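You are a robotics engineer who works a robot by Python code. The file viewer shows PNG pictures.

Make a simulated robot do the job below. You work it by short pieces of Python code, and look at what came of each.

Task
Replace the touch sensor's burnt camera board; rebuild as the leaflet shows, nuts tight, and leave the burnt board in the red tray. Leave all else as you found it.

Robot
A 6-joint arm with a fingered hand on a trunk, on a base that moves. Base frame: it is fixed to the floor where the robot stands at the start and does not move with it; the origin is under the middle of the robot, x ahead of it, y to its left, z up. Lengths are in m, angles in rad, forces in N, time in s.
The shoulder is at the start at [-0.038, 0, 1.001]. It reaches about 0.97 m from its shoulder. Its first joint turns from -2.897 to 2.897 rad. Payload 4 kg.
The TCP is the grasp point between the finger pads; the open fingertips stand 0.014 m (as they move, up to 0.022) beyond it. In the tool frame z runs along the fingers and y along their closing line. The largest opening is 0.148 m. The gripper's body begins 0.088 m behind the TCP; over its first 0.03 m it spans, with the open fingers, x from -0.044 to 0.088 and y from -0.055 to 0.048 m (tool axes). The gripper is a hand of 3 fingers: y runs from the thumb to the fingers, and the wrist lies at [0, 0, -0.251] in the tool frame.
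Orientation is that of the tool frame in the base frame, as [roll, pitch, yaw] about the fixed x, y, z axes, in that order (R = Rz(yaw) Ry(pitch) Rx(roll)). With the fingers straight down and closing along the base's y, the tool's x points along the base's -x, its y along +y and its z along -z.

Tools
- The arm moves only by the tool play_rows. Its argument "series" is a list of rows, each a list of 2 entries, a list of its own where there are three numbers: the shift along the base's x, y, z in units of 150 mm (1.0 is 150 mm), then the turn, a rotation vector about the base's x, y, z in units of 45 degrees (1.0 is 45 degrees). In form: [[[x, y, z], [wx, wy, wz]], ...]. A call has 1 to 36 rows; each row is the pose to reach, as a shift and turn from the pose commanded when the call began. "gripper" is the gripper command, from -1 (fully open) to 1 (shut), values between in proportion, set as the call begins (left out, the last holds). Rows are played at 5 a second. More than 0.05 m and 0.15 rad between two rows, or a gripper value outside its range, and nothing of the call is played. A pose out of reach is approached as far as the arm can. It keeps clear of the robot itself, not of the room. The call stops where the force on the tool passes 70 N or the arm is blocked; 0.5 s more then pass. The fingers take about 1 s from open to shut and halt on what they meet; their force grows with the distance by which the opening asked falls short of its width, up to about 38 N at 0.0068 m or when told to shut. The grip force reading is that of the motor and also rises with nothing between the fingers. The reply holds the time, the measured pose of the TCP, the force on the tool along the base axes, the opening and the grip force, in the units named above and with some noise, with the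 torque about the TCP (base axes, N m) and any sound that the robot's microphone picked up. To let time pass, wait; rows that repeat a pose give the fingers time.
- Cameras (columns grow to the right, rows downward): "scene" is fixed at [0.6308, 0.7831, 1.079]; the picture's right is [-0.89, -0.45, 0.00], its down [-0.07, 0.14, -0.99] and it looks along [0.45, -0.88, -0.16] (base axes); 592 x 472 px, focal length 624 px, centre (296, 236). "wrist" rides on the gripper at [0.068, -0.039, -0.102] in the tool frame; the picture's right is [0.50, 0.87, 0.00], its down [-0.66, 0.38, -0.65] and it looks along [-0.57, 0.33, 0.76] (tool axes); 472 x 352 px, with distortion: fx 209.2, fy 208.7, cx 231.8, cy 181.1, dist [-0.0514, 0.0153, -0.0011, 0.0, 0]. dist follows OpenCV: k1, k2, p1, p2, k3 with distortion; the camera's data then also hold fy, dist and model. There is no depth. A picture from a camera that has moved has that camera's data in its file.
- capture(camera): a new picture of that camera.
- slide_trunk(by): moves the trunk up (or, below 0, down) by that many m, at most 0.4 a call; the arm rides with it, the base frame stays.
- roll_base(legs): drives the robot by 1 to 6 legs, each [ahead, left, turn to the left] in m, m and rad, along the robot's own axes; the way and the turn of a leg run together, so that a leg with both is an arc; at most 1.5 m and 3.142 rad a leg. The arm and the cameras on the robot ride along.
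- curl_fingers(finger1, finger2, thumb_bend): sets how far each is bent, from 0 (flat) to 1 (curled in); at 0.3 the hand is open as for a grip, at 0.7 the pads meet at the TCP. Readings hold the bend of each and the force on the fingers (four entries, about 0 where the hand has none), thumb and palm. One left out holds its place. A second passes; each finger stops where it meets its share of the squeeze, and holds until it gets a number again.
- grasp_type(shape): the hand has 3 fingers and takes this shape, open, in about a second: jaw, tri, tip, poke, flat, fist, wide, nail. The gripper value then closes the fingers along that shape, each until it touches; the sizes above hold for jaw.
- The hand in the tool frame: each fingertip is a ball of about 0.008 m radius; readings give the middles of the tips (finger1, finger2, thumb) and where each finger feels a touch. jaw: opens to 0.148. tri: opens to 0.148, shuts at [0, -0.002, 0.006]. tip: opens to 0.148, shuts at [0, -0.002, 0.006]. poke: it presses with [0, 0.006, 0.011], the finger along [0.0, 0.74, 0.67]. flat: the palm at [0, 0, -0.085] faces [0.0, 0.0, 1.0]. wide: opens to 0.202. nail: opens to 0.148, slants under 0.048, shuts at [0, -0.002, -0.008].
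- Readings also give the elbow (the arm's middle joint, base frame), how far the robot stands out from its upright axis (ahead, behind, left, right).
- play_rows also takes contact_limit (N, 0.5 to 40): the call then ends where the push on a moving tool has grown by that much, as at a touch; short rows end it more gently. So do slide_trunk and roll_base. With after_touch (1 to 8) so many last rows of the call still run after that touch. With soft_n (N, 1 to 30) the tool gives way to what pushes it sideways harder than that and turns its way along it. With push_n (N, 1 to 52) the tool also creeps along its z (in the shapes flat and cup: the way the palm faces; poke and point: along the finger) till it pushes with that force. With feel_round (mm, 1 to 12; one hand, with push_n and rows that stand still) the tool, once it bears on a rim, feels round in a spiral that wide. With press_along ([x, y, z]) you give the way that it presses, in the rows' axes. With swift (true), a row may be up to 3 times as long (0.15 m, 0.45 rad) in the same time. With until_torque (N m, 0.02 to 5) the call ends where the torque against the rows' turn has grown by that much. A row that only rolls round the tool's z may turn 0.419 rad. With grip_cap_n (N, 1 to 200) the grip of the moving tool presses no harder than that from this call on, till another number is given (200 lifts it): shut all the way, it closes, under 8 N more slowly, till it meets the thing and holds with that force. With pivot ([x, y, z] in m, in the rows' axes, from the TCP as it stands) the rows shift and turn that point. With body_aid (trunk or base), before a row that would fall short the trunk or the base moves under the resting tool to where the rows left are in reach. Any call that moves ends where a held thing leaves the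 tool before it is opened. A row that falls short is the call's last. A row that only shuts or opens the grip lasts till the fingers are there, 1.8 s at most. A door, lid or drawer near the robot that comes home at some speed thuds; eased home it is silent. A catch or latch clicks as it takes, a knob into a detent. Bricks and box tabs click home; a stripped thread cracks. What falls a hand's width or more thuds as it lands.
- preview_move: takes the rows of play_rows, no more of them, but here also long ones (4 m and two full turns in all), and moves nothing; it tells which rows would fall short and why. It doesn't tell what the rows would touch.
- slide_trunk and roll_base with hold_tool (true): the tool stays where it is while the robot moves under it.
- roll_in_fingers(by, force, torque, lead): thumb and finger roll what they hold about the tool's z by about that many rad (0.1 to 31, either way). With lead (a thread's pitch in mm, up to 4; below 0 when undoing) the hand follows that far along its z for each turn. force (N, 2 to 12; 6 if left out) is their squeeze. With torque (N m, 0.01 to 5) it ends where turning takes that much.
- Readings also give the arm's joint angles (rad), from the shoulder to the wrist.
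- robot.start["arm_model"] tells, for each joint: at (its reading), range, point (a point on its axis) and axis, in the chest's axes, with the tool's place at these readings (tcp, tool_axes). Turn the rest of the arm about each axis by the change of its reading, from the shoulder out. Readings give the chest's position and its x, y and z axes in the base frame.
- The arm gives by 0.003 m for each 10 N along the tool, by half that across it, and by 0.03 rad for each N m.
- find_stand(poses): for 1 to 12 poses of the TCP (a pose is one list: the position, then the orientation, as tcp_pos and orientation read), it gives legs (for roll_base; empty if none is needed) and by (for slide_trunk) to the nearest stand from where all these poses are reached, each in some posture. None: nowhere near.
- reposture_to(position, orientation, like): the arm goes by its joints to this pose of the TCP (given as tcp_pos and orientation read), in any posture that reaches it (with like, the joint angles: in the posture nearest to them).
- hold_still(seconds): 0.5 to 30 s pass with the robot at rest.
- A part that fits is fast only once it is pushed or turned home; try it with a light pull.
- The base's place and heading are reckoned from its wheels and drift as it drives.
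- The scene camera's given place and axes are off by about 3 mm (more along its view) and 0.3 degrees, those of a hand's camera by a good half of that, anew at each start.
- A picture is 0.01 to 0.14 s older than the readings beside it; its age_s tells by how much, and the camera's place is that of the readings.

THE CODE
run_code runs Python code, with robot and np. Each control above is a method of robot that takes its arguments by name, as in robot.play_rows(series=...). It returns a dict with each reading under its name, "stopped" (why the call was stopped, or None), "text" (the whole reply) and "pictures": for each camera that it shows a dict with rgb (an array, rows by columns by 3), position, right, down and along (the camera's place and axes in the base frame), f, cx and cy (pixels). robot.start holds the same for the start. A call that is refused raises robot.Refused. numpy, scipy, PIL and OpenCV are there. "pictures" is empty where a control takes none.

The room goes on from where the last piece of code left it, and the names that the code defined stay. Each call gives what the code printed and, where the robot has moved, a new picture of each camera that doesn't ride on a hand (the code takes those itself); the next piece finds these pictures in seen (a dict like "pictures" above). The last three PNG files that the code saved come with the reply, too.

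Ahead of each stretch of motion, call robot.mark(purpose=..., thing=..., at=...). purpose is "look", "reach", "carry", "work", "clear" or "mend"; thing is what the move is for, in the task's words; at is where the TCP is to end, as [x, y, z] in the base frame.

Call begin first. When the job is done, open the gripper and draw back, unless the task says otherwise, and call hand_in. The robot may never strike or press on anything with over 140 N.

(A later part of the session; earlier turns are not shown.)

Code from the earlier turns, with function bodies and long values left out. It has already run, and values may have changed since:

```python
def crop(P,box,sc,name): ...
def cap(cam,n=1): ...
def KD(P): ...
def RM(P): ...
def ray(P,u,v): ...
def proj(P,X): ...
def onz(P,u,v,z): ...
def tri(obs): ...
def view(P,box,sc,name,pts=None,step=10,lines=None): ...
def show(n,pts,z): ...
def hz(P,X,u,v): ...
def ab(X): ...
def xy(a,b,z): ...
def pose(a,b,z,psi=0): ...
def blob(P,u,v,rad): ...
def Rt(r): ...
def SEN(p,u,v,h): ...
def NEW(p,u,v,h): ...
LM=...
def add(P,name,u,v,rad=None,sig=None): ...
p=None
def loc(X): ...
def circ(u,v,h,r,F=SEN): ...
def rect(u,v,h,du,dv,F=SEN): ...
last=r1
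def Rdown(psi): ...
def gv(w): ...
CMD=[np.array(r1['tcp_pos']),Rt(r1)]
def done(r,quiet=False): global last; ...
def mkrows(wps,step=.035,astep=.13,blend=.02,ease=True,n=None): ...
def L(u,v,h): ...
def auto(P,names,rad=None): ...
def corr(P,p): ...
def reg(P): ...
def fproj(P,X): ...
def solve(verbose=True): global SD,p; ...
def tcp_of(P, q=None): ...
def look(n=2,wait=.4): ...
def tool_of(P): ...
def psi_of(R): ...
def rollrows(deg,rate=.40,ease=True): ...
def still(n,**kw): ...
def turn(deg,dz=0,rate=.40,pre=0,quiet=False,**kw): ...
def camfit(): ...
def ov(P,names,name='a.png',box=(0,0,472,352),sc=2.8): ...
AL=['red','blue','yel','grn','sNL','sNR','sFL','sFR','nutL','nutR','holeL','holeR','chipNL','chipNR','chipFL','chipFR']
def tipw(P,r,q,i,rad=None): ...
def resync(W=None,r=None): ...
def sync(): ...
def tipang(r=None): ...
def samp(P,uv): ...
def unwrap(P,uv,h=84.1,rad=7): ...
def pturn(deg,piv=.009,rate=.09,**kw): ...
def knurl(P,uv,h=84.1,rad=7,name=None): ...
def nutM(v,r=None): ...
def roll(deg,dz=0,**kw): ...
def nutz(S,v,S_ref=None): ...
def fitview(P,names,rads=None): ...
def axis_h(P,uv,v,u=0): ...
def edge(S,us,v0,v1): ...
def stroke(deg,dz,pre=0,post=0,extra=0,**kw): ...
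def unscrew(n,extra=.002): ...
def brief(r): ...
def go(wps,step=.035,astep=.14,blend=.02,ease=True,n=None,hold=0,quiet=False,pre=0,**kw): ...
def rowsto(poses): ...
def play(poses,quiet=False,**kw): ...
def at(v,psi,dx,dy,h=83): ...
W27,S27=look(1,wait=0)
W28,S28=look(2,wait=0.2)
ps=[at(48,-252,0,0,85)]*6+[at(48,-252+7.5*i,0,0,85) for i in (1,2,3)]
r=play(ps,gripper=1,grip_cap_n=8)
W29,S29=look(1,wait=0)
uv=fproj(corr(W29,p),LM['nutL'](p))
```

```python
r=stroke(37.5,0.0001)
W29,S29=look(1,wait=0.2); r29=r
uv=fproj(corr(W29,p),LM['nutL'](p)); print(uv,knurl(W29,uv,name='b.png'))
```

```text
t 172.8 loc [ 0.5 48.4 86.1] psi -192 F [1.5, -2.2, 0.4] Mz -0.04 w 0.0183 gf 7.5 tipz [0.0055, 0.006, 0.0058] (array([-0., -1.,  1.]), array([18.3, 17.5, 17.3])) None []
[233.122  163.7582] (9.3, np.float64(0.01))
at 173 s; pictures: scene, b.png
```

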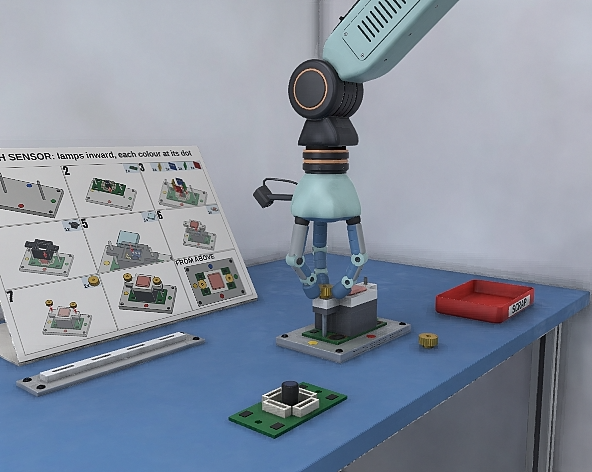

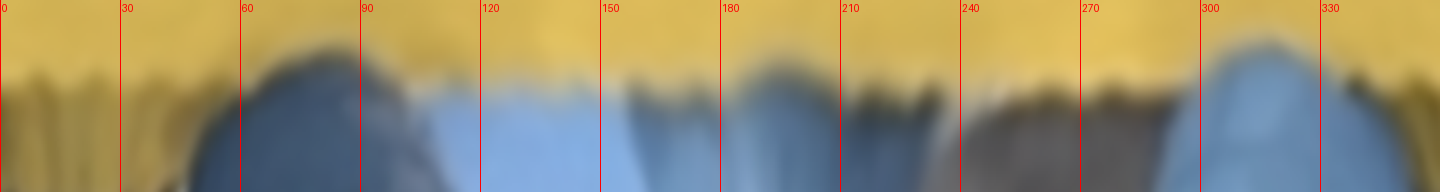

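```python
r=stroke(257.5,.0009,grip_cap_n=7)
r=stroke(-320,.0003,pre=3,gripper=gv(.032))
ok=True
for i in range(2):
    r=stroke(320,.0009,pre=5,gripper=1,grip_cap_n=7)
    if r['stopped'] or r['gripper_width']<.012: ok=False; break
    r=stroke(-320,0,pre=3,gripper=gv(.032))
if ok: print(unscrew(3,extra=.0015))
W30,S30=look(2,wait=0.2); r30=r=last
view(W30,(150,80,330,220),6,'a.png'); view(S30,(285,220,425,345),7,'b.png')
```

```text
t 175.9 loc [-0.1 47.7 86. ] psi 66 F [2.8, 2.0, -1.3] Mz -0.03 w 0.0193 gf 6.7 tipz [0.0053, 0.006, 0.0062] (array([ 0., -1., -0.]), array([17. , 17.5, 17.7])) None []
t 180.9 loc [-0.7 48.2 86.4] psi -255 F [0.1, 0.5, 0.2] Mz 0.0 w 0.0312 gf 0.3 tipz [0.0056, 0.0054, 0.0063] (array([ 1., -2., -1.]), array([22.6, 25.4, 23.1])) None []
t 186.3 loc [-0.6 48.8 87.4] psi 66 F [3.3, 4.9, 0.7] Mz 0.02 w 0.0202 gf 7.2 tipz [0.0042, 0.0061, 0.0059] (array([ 4., -1., -2.]), array([17. , 17.3, 18.3])) None []
t 192.2 loc [-0.9 47.7 88.1] psi -254 F [-0.5, 0.2, -0.5] Mz 0.02 w 0.031 gf 0.1 tipz [0.006, 0.0059, 0.0056] (array([-0., -1.,  1.]), array([24.3, 23.8, 23.9])) None []
t 197.6 loc [ 1.8 49.  88.5] psi 66 F [3.3, -0.7, -0.8] Mz 0.0 w 0.019 gf 6.9 tipz [0.0053, 0.0057, 0.0062] (array([-4.,  0.,  0.]), array([17.8, 16.9, 17.3])) None []
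t 202.6 loc [-0.6 48.4 88.4] psi -254 F [-0.8, -0.2, 1.4] Mz -0.01 w 0.0321 gf 0.1 tipz [0.0061, 0.0055, 0.0055] (array([-0., -4.,  1.]), array([24.1, 23.4, 24.2])) None []
t 207.8 loc [ 1.5 48.1 89.3] psi 66 F [2.43, 1.21, -2.13] Mz -0.05 w 0.0205 gf 7.5 tipz [0.006, 0.0064, 0.0056] (array([2., 4., 2.]), array([18.6, 16.9, 17.9])) None []
t 212.8 loc [ 1.1 47.1 88.4] psi -255 F [-0.1, 0.3, 0.7] Mz -0.02 w 0.0311 gf 0.1 tipz [0.0061, 0.0062, 0.0063] (array([ 1., -0.,  1.]), array([23. , 24.7, 24.2])) None []
t 218.2 loc [ 0.1 45.8 91.2] psi 66 F [1.69, -1.27, -0.05] Mz 0.0 w 0.0184 gf 6.8 tipz [0.005, 0.0065, 0.0055] (array([-1.,  2.,  2.]), array([17.8, 18.2, 18.2])) None []
False
at 218 s; pictures: scene, a.png, b.png
```

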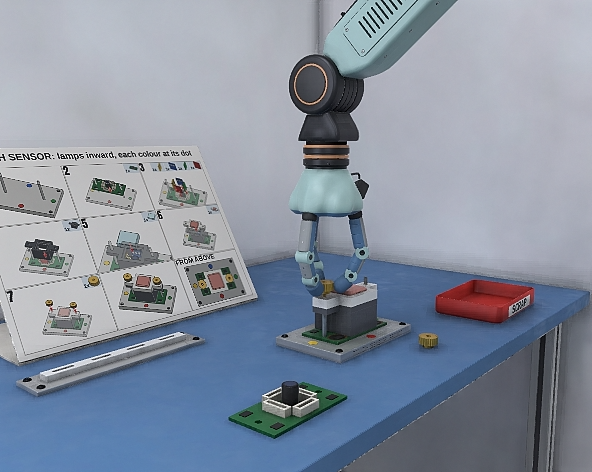

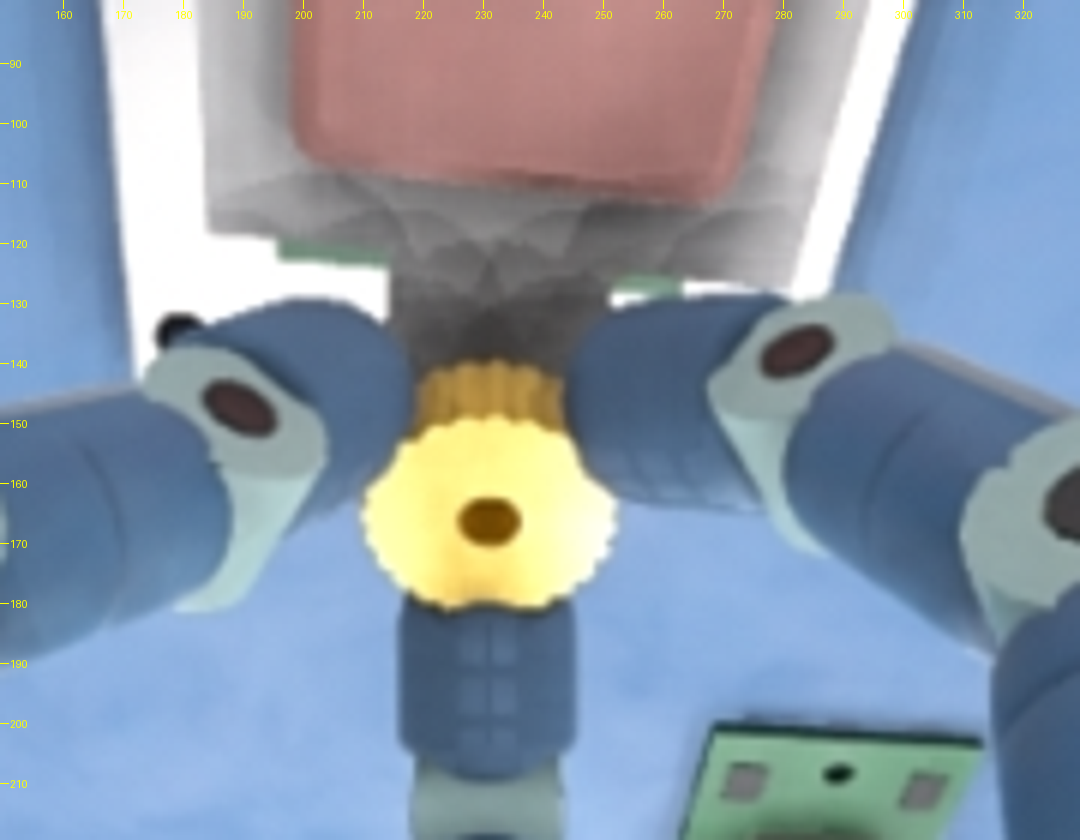

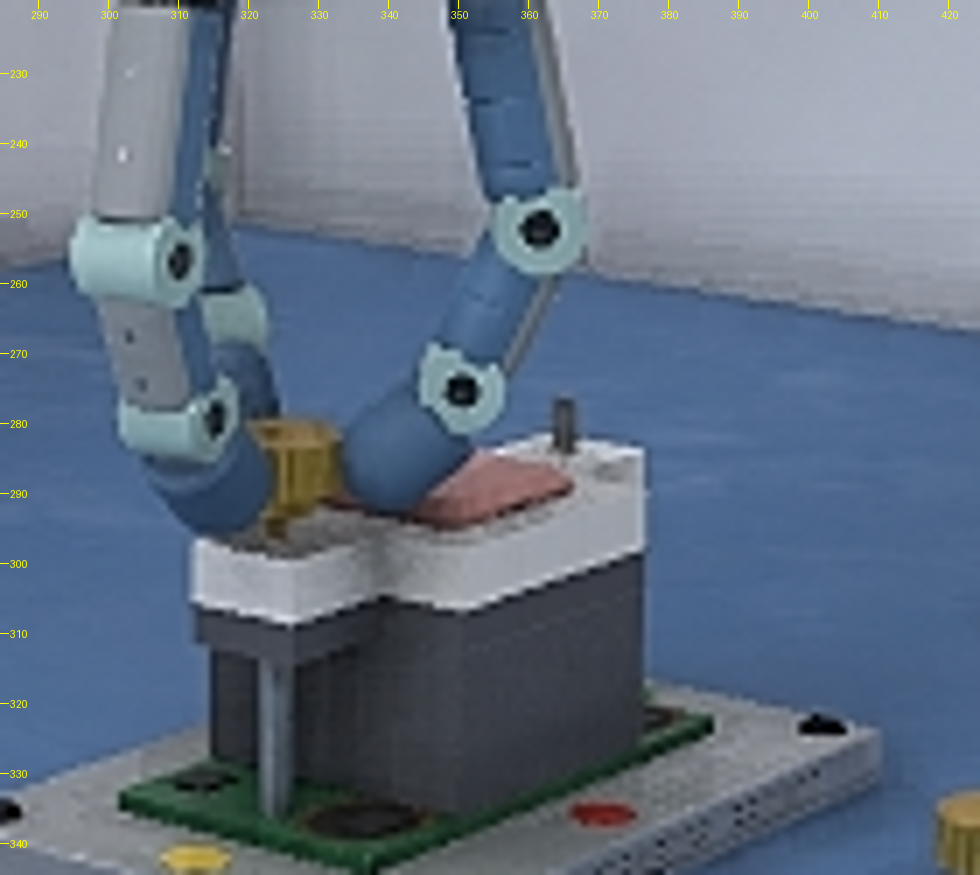

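```python
robot.mark(purpose='carry',thing='left nut',at=list(L(-105,30,15)))
r=go([(L(0,48,106),CMD[1])],step=.005,ease=False,contact_limit=4)
if not r['stopped'] and r['gripper_width']>.015:
    r=go([(L(-70,36,108),Rdown(35)),(L(-105,30,75),Rdown(5)),(L(-105,30,22),Rdown(-20))],astep=.145,quiet=True)
    r=go([(L(-105,30,11),CMD[1])],step=.003,ease=False,contact_limit=2.5)
W31,S31=look(2,wait=0.1); r31=r
view(W31,(0,0,472,352),2.5,'a.png',step=20); view(S31,(275,260,475,400),6,'b.png')
```

```text
t 219.2 loc [ -0.4  48.8 106.2] psi 65.8 tilt [0.02 0.35] F [0.4, -0.1, -0.3]  M [0.0, -0.02, 0.01] w 0.0182 gf 6.4 ff [5.9, 7.0, 6.4] stop None
    bend: [0.65, 0.64, 0.65]
    fingertips: [[0.0147, 0.0079, 0.0057], [-0.0161, 0.0084, 0.0065], [0.0005, -0.0182, 0.0055]]
    touch: [[0.0101, 0.007, 0.0064], [-0.0113, 0.0066, 0.0065], [-0.002, -0.0117, 0.007]]
t 223.7 loc [-103.8   29.5   16.4] psi -20.0 tilt [-0.15 -0.22] F [0.0, -0.3, 1.0]  M [-0.01, -0.04, 0.01] w 0.019 gf 7.2 ff [5.9, 7.2, 6.3] stop stopped in row 4: the force on the tool changed by as much as was asked; the commanded pose now lies on the row's line, as far along as the tool got
    bend: [0.65, 0.64, 0.65]
    fingertips: [[0.0148, 0.0088, 0.0064], [-0.0162, 0.01, 0.0062], [0.0007, -0.017, 0.0065]]
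    touch: [[0.0098, 0.0066, 0.0063], [-0.0118, 0.007, 0.0057], [-0.002, -0.0121, 0.0066]]
at 224 s; pictures: scene, a.png, b.png
```

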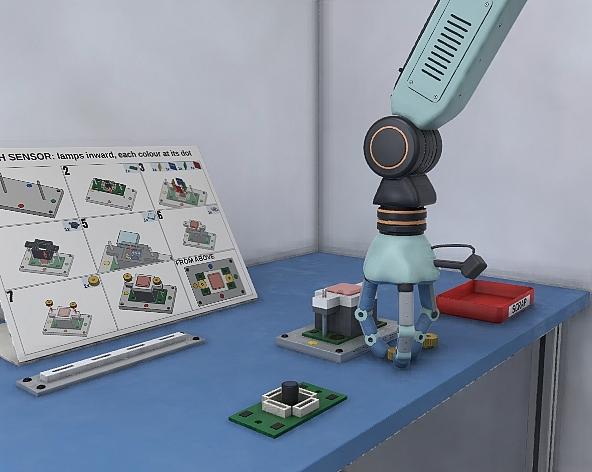

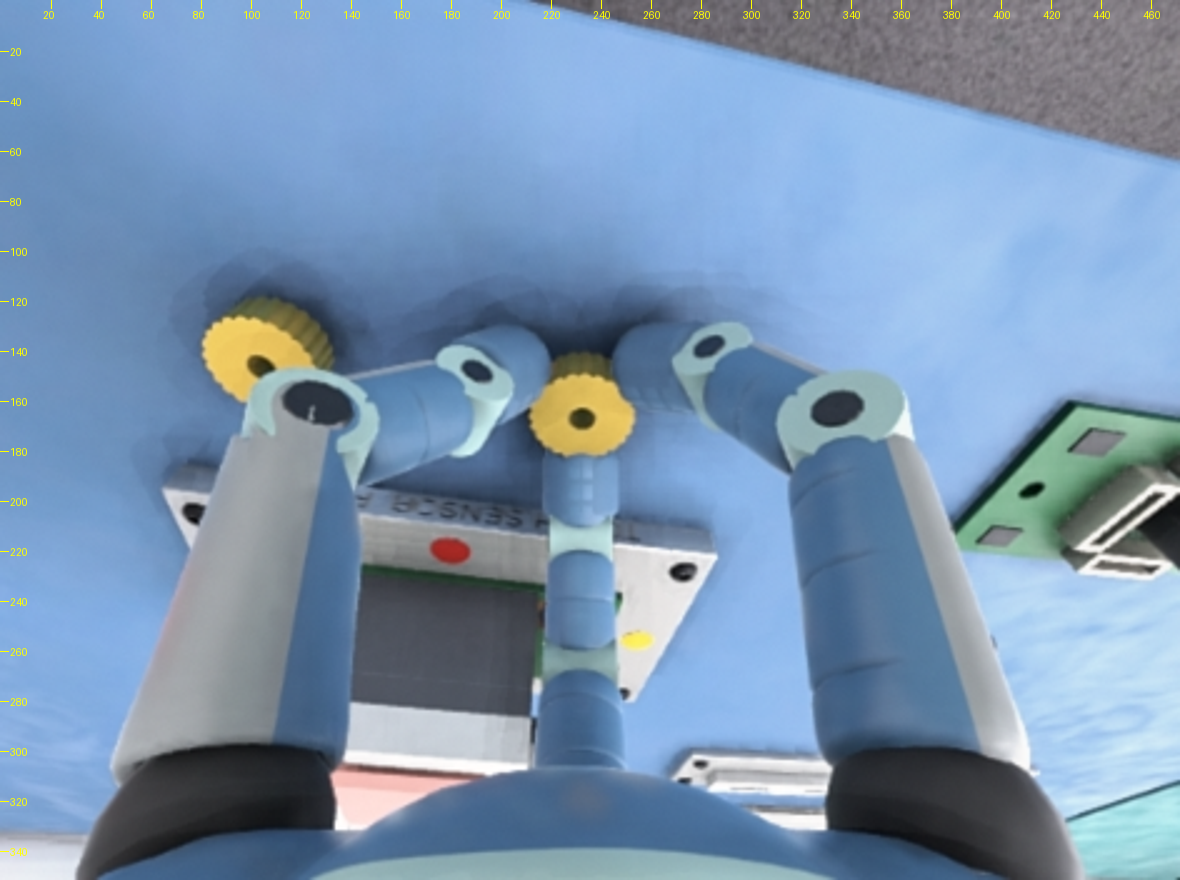

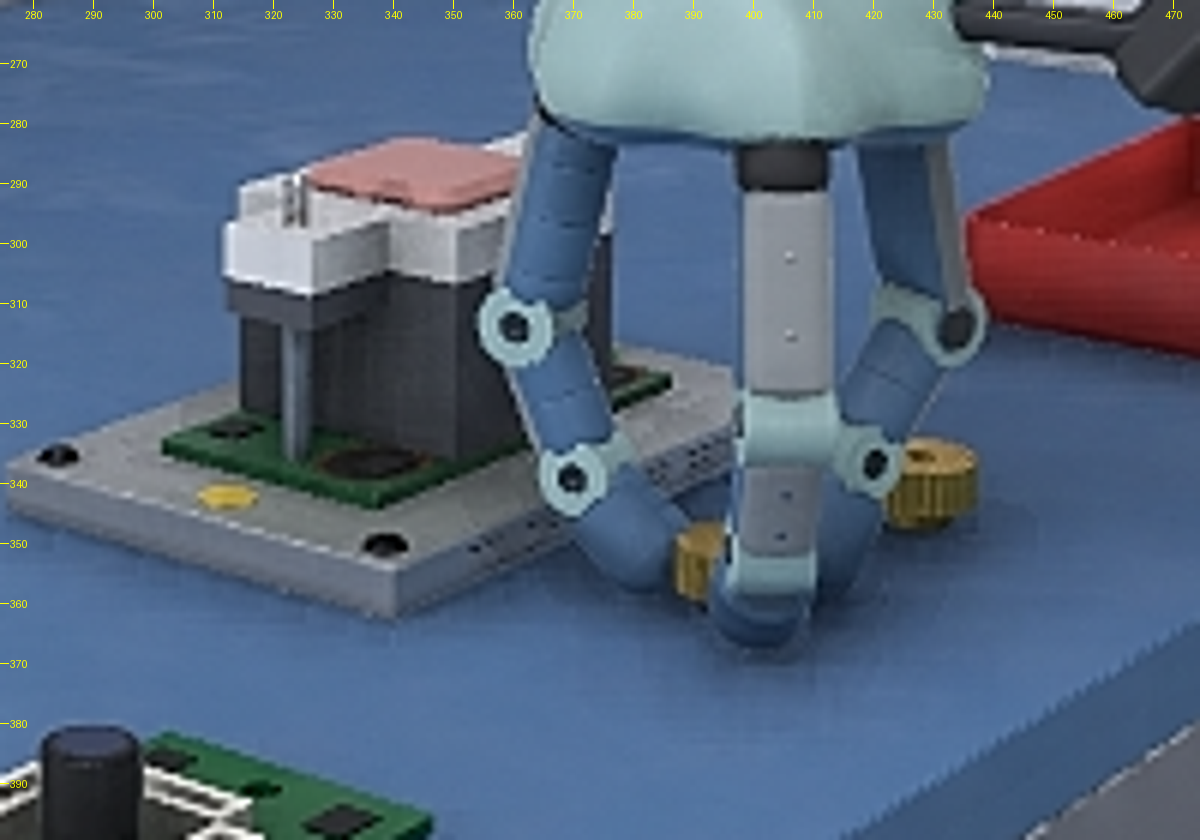

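```python
robot.mark(purpose='reach',thing="touch sensor's housing",at=list(L(2,0,48)))
r=go([(L(-105,30,50),Rdown(-28)),(L(-90,24,112),Rdown(-55)),(L(2,0,118),Rdown(-86)),(L(2,0,100),Rdown(-90))],pre=2,blend=.012,gripper=gv(.088))
W32,S32=look(2,wait=0.4); r32=r
ov(W32,AL,'a.png'); view(S32,(275,210,475,400),6,'b.png')
```

```text
t 228.0 loc [ 1.5  0.9 96.9] psi -90.0 tilt [-0.28 -0.05] F [-0.7, 0.7, -0.1]  M [-0.05, 0.01, 0.0] w 0.0892 gf 0.1 ff [0.1, 0.0, 0.0] stop None
    bend: [0.46, 0.46, 0.46]
    fingertips: [[0.0454, 0.0263, 0.0065], [-0.0449, 0.0261, 0.0063], [0.0006, -0.0512, 0.0049]]
at 228 s; pictures: scene, a.png, b.png
```

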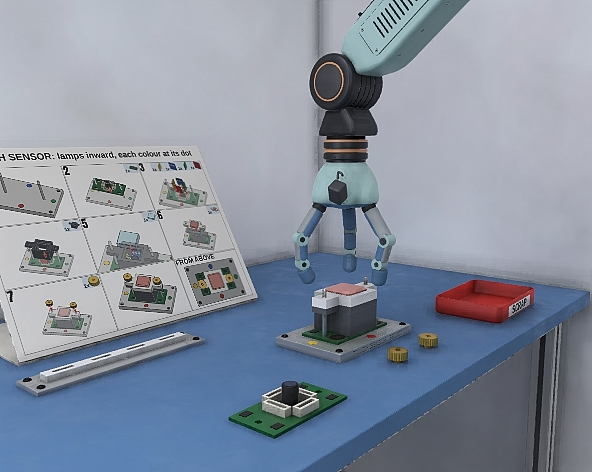

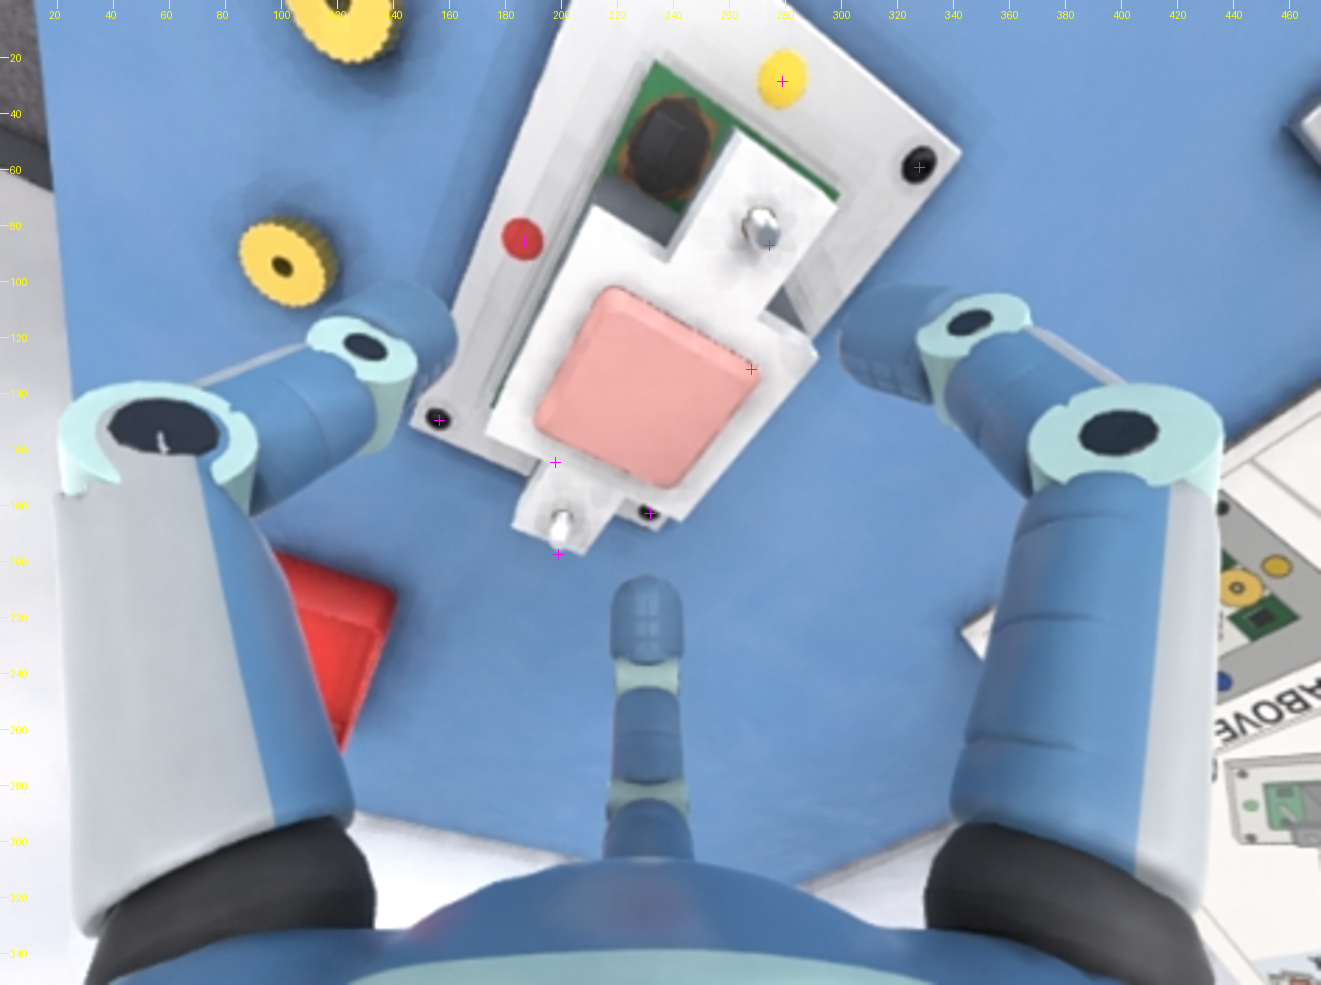

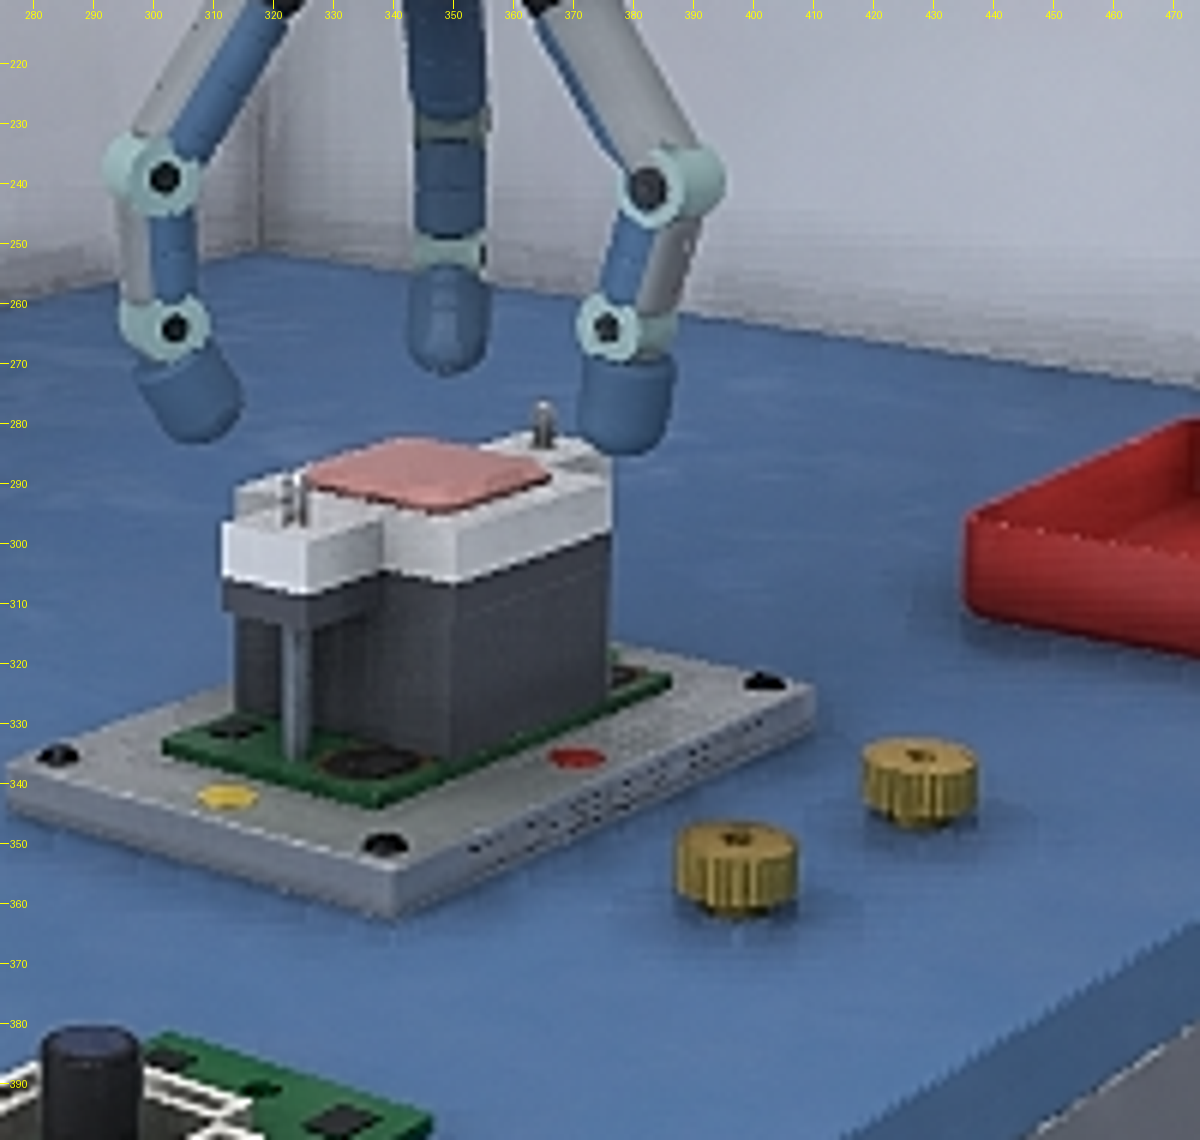

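```python
auto(W32,['red','yel','sFL','sNR']); solve(False); t,R=tool_of(W32); print(loc(t),psi_of(R))
CMD[0]=t
r=go([(L(2.5,0,49),Rdown(-90))],step=.014,quiet=True)
r=still(8,gripper=1,grip_cap_n=10); print(tipang())
W33,S33=look(2,wait=0.2); r33=r
view(W33,(100,0,380,260),4.5,'a.png',step=20); view(S33,(275,230,425,370),7,'b.png')
```

```text
red [186.8  85.8] (186.47, 85.18); yel [278.8  28.8] (278.95, 28.01); sFL [327.8  59.2] (327.79, 58.58); sNR [156.4 149.8] (155.97, 149.53); 
[ 1.7561  0.1939 98.0092] -89.98551662378054
t 232.4 loc [ 2.5 -2.1 49. ] psi -89.8 tilt [-0.2   0.05] F [-0.4, 0.5, -0.1] [-0.33, 0.31, 0.06] M [0.0, 0.0, -0.04] w 0.0638 gf 9.7 ff [9.1, 8.7, 7.7] stop None
    bend: [0.52, 0.52, 0.54]
    fingertips: [[0.0381, 0.0204, 0.0062], [-0.0363, 0.0202, 0.0053], [-0.0001, -0.0382, 0.0057]]
    touch: [[0.031, 0.0202, 0.0056], [-0.0305, 0.0194, 0.006], [0.0002, -0.0316, 0.0057]]
(array([-2.,  1., -0.]), array([43.2, 41.5, 38.2]))
at 232 s; pictures: scene, a.png, b.png
```

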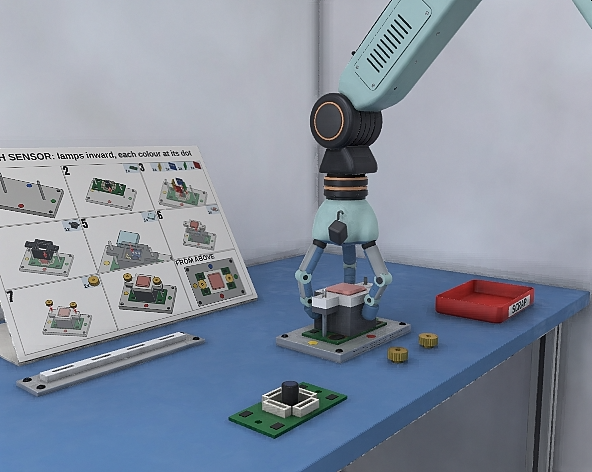

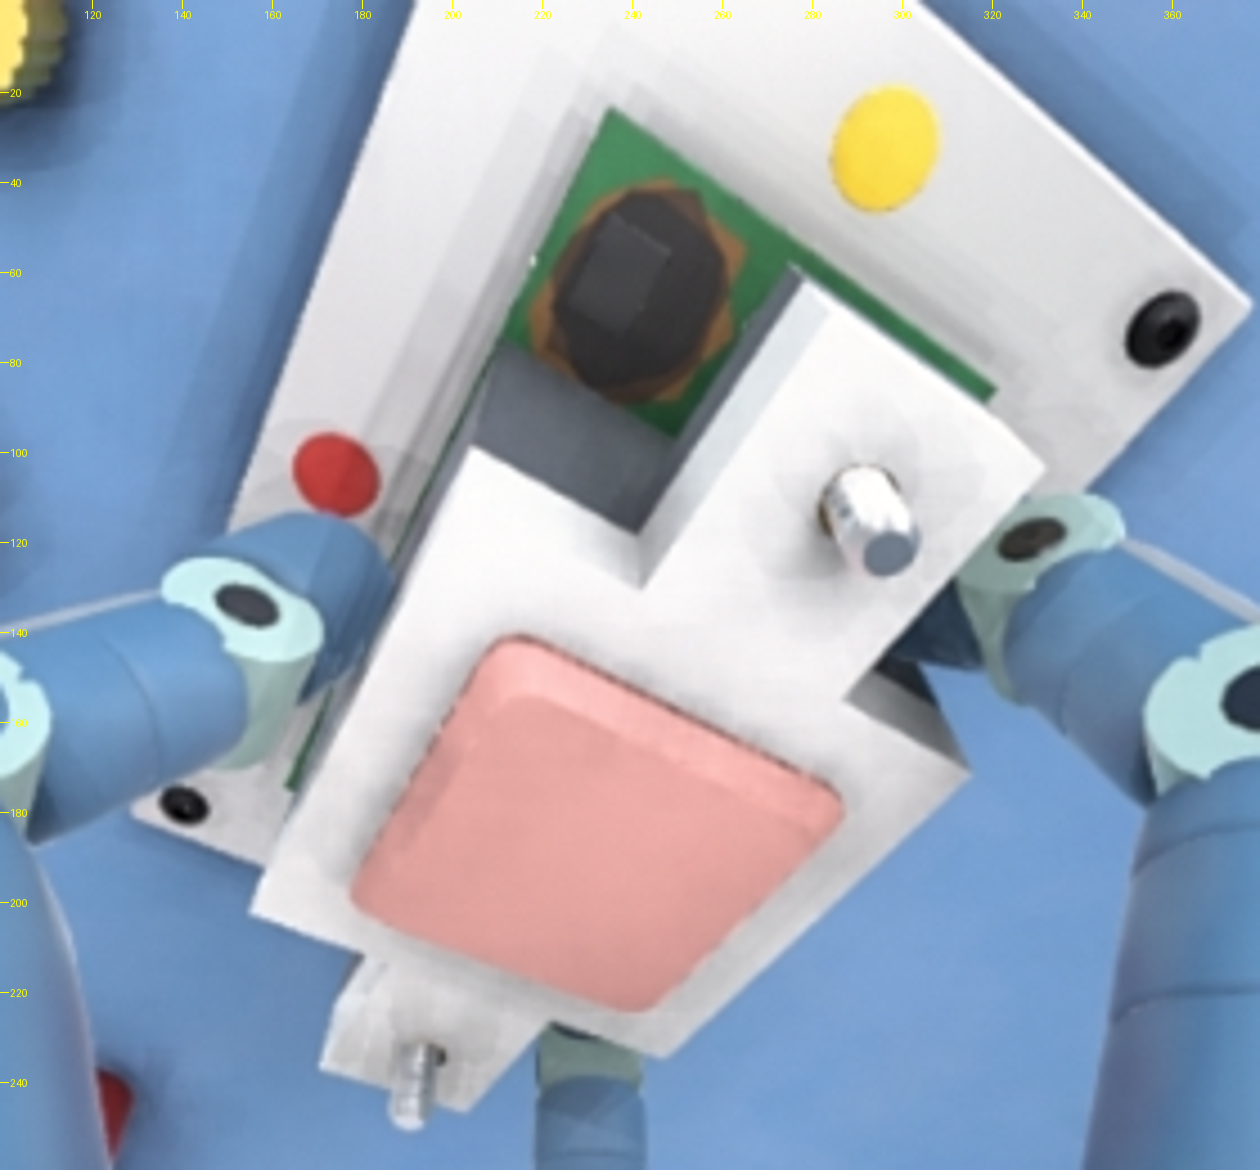

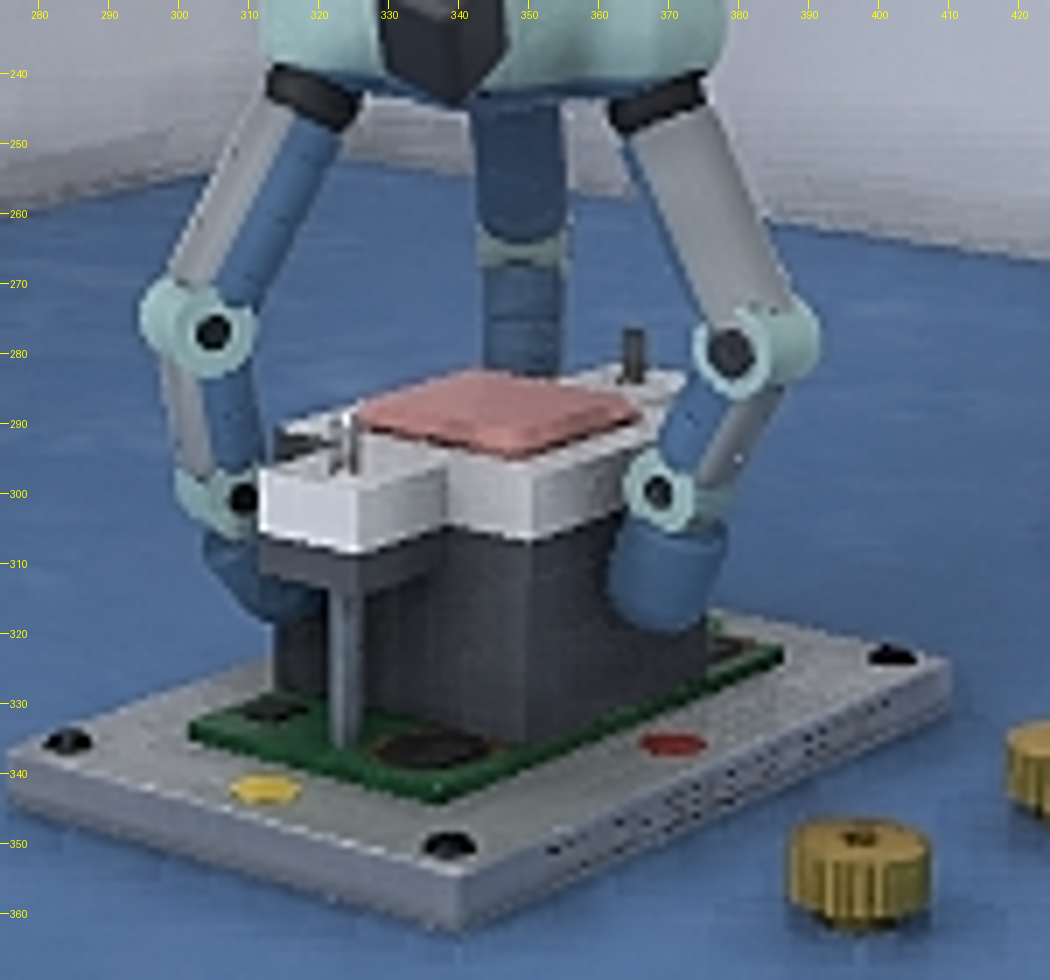

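```python
auto(W33,['yel','sFL','sNR']); add(W33,'red',174.1,104.8,sig=.3); solve(False); t33,R33=tool_of(W33); print(loc(t33),psi_of(R33),loc(CMD[0]))
robot.mark(purpose='carry',thing='housing with block and cap',at=list(L(127,0,34)))
r=go([(CMD[0]+[0,0,.056],CMD[1])],step=.005,ease=False,contact_limit=8)
W34,S34=look(2,wait=0.1); r34=r
view(W34,(100,0,380,260),4.5,'a.png',step=20); view(S34,(275,210,425,370),7,'b.png')
```

```text
yel [294.6  34.6] (296.04, 32.93); sFL [356.2  74. ] (357.71, 72.87); sNR [140.7 178.9] (140.48, 178.5); 
[ 1.9176 -1.115  48.7263] -89.84465116852408 [ 2.5316 -0.1045 48.9278]
t 235.3 loc [  2.5   0.7 105.2] psi -89.8 tilt [-0.2   0.05] F [0.3, 0.1, -1.1]  M [0.01, -0.04, 0.03] w 0.0634 gf 9.5 ff [9.4, 9.0, 5.7] stop None
    bend: [0.51, 0.52, 0.54]
    fingertips: [[0.0372, 0.0209, 0.0065], [-0.035, 0.0222, 0.0056], [-0.0004, -0.036, 0.0053]]
    touch: [[0.0324, 0.0206, 0.0058], [-0.0301, 0.0221, 0.006], [-0.0008, -0.0317, 0.0062]]
at 235 s; pictures: scene, a.png, b.png
```

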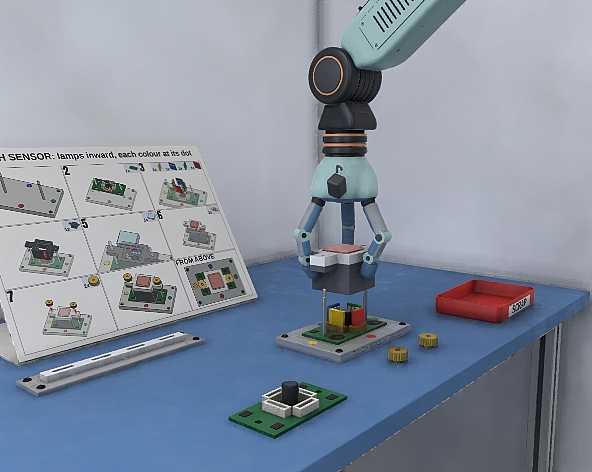

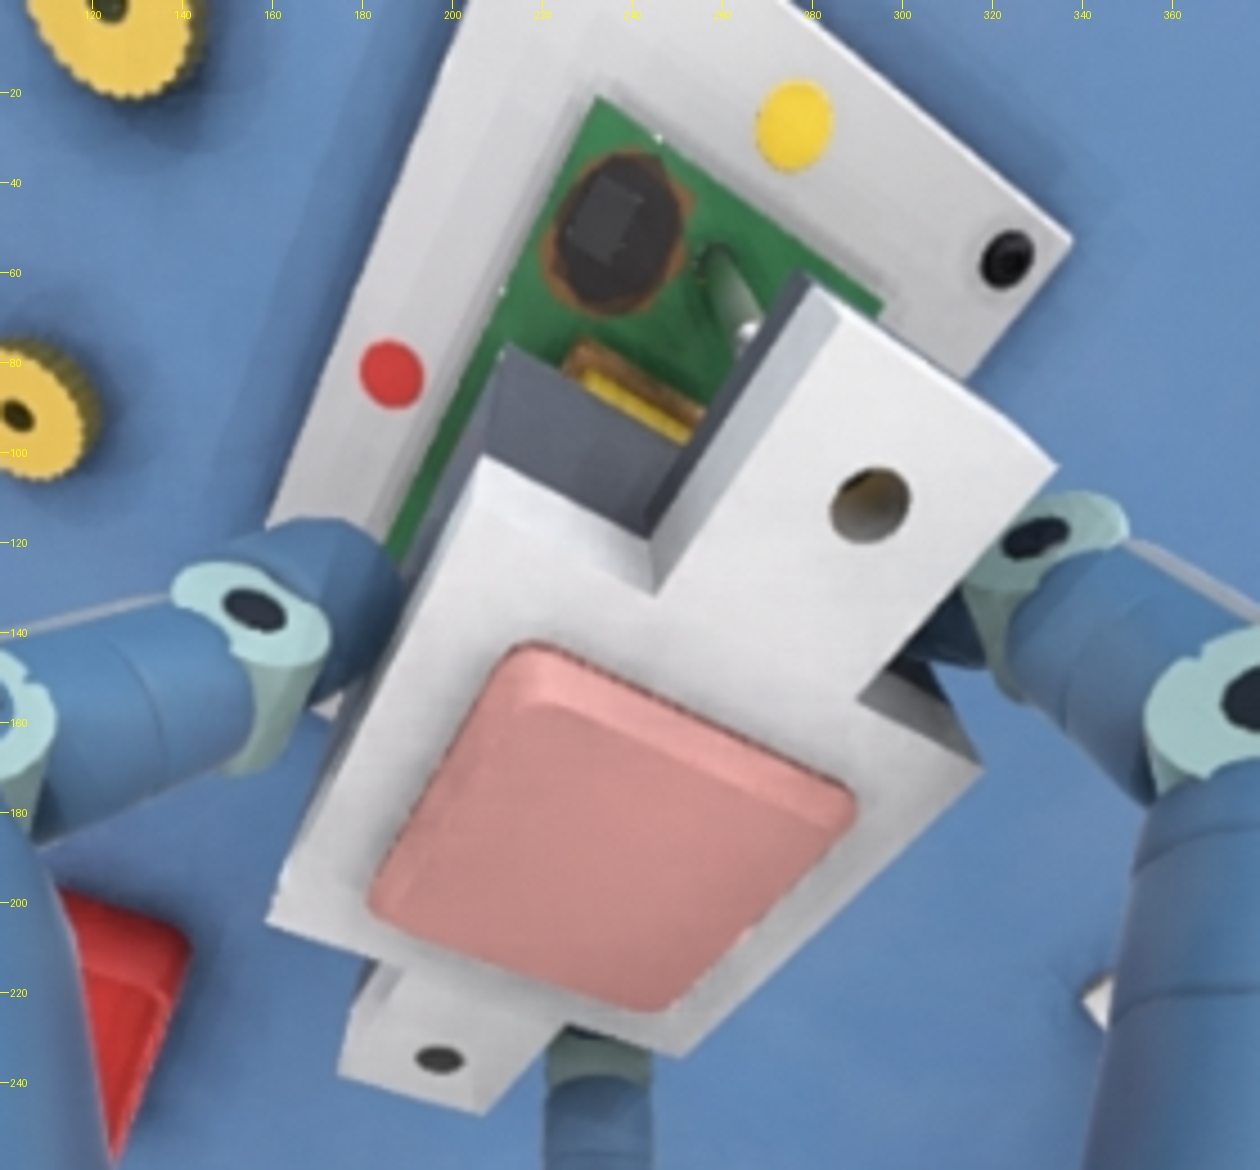

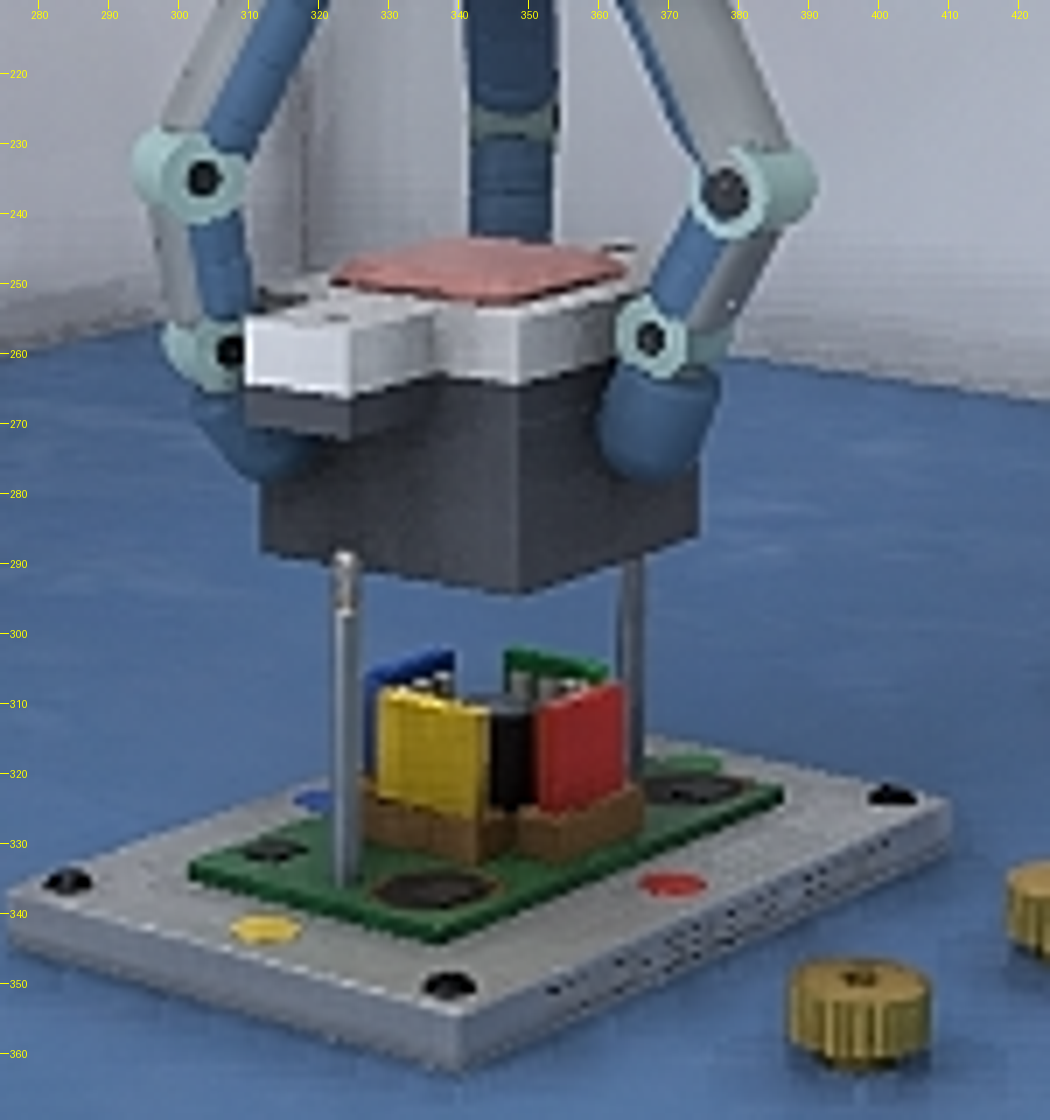

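```python
r=go([(L(127,0,105),Rdown(-90)),(L(127,0,42),Rdown(-90))],step=.022,blend=.015,quiet=True)
r=go([(L(127,0,29),CMD[1])],step=.003,ease=False,contact_limit=3)
W35,S35=look(2,wait=0.1); r35=r
view(W35,(0,0,472,352),2.6,'a.png',step=20); view(S35,(215,240,425,370),6,'b.png')
```

```text
t 239.6 loc [127.4  -1.5  32.5] psi -89.8 tilt [-0.14  0.04] F [-0.1, -0.6, 1.1]  M [0.01, -0.02, -0.03] w 0.0631 gf 10.0 ff [10.6, 10.2, 4.7] stop stopped in row 5: the force on the tool changed by as much as was asked; the commanded pose now lies on the row's line, as far along as the tool got
    bend: [0.51, 0.52, 0.54]
    fingertips: [[0.0372, 0.0209, 0.0065], [-0.0359, 0.022, 0.0063], [-0.0001, -0.0362, 0.0061]]
    touch: [[0.0313, 0.0211, 0.0065], [-0.0299, 0.0218, 0.0059], [-0.0007, -0.0305, 0.0062]]
at 240 s; pictures: scene, a.png, b.png
```

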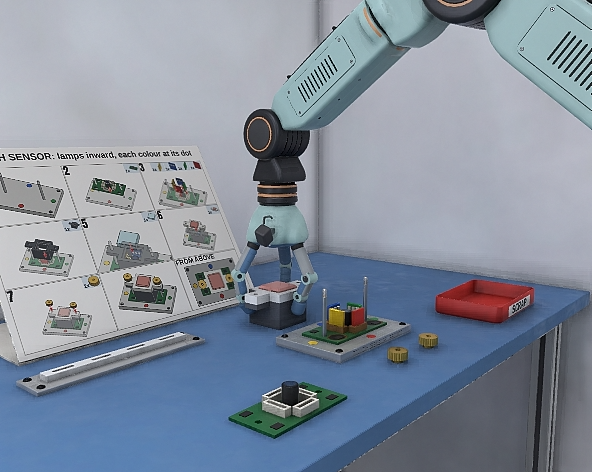

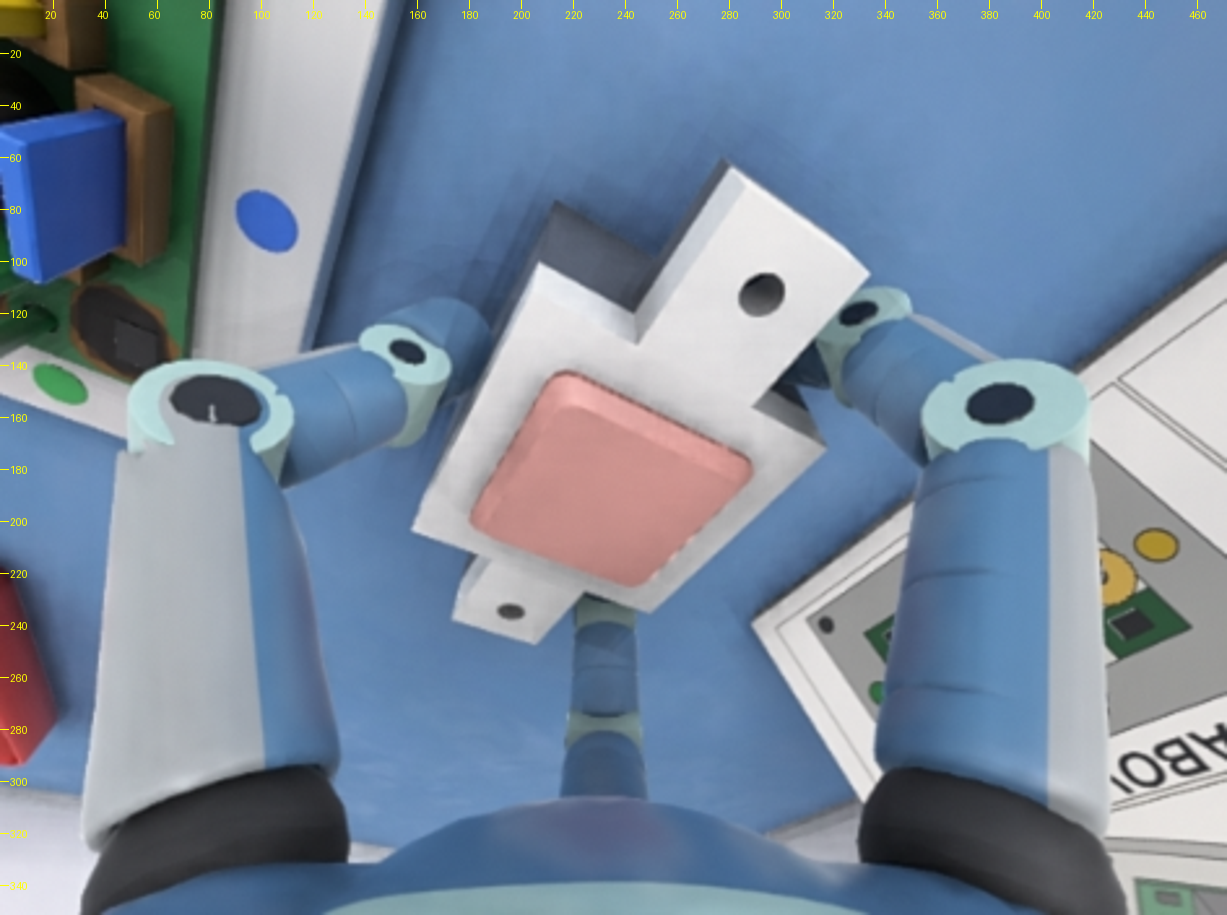

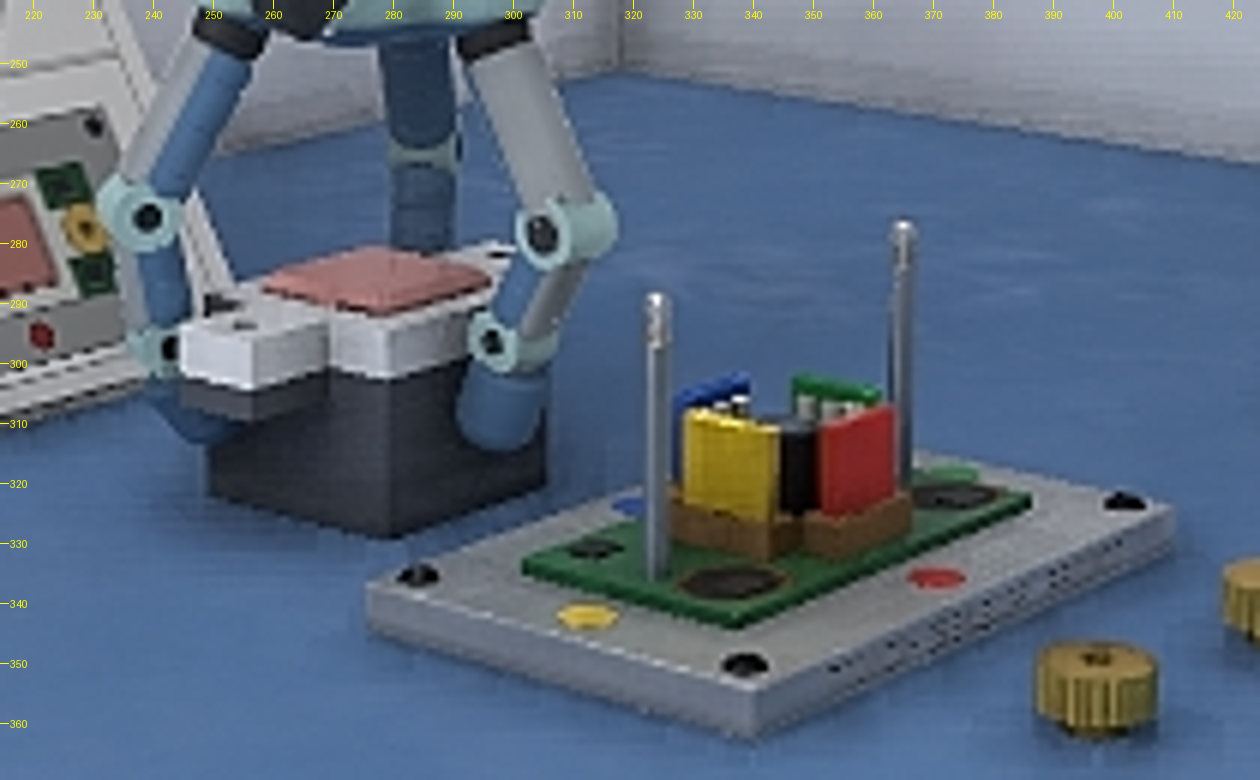

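```python
PARK=(CMD[0].copy(),CMD[1].copy())
robot.mark(purpose='clear',thing='housing with block and cap',at=list(L(127,0,90)))
r=go([(L(127,0,86),Rdown(-90))],pre=3,step=.02,gripper=gv(.084),quiet=True)
robot.mark(purpose='reach',thing='burnt camera board',at=list(L(-3,0,30)))
r=go([(L(100,0,106),Rdown(-90)),(L(10,0,106),Rdown(-90)),(L(-2,0,92),Rdown(-90))],blend=.012,gripper=gv(.070))
W36,S36=look(4,wait=0.4); r36=r
view(W36,(150,30,330,200),7,'a.png'); view(S36,(310,285,380,345),16,'b.png'); view(W36,(0,0,472,352),2.6,'c.png',step=20)
```

```text
t 243.5 loc [-0.3 -0.3 91.2] psi -89.8 tilt [-0.14  0.04] F [0.9, -0.3, 0.1]  M [-0.03, -0.04, 0.0] w 0.0707 gf 0.2 ff [0.0, 0.0, 0.0] stop None
    bend: [0.51, 0.51, 0.51]
    fingertips: [[0.0365, 0.0214, 0.0061], [-0.037, 0.0223, 0.0056], [-0.0004, -0.0424, 0.006]]
at 243 s; pictures: scene, a.png, b.png, c.png
```

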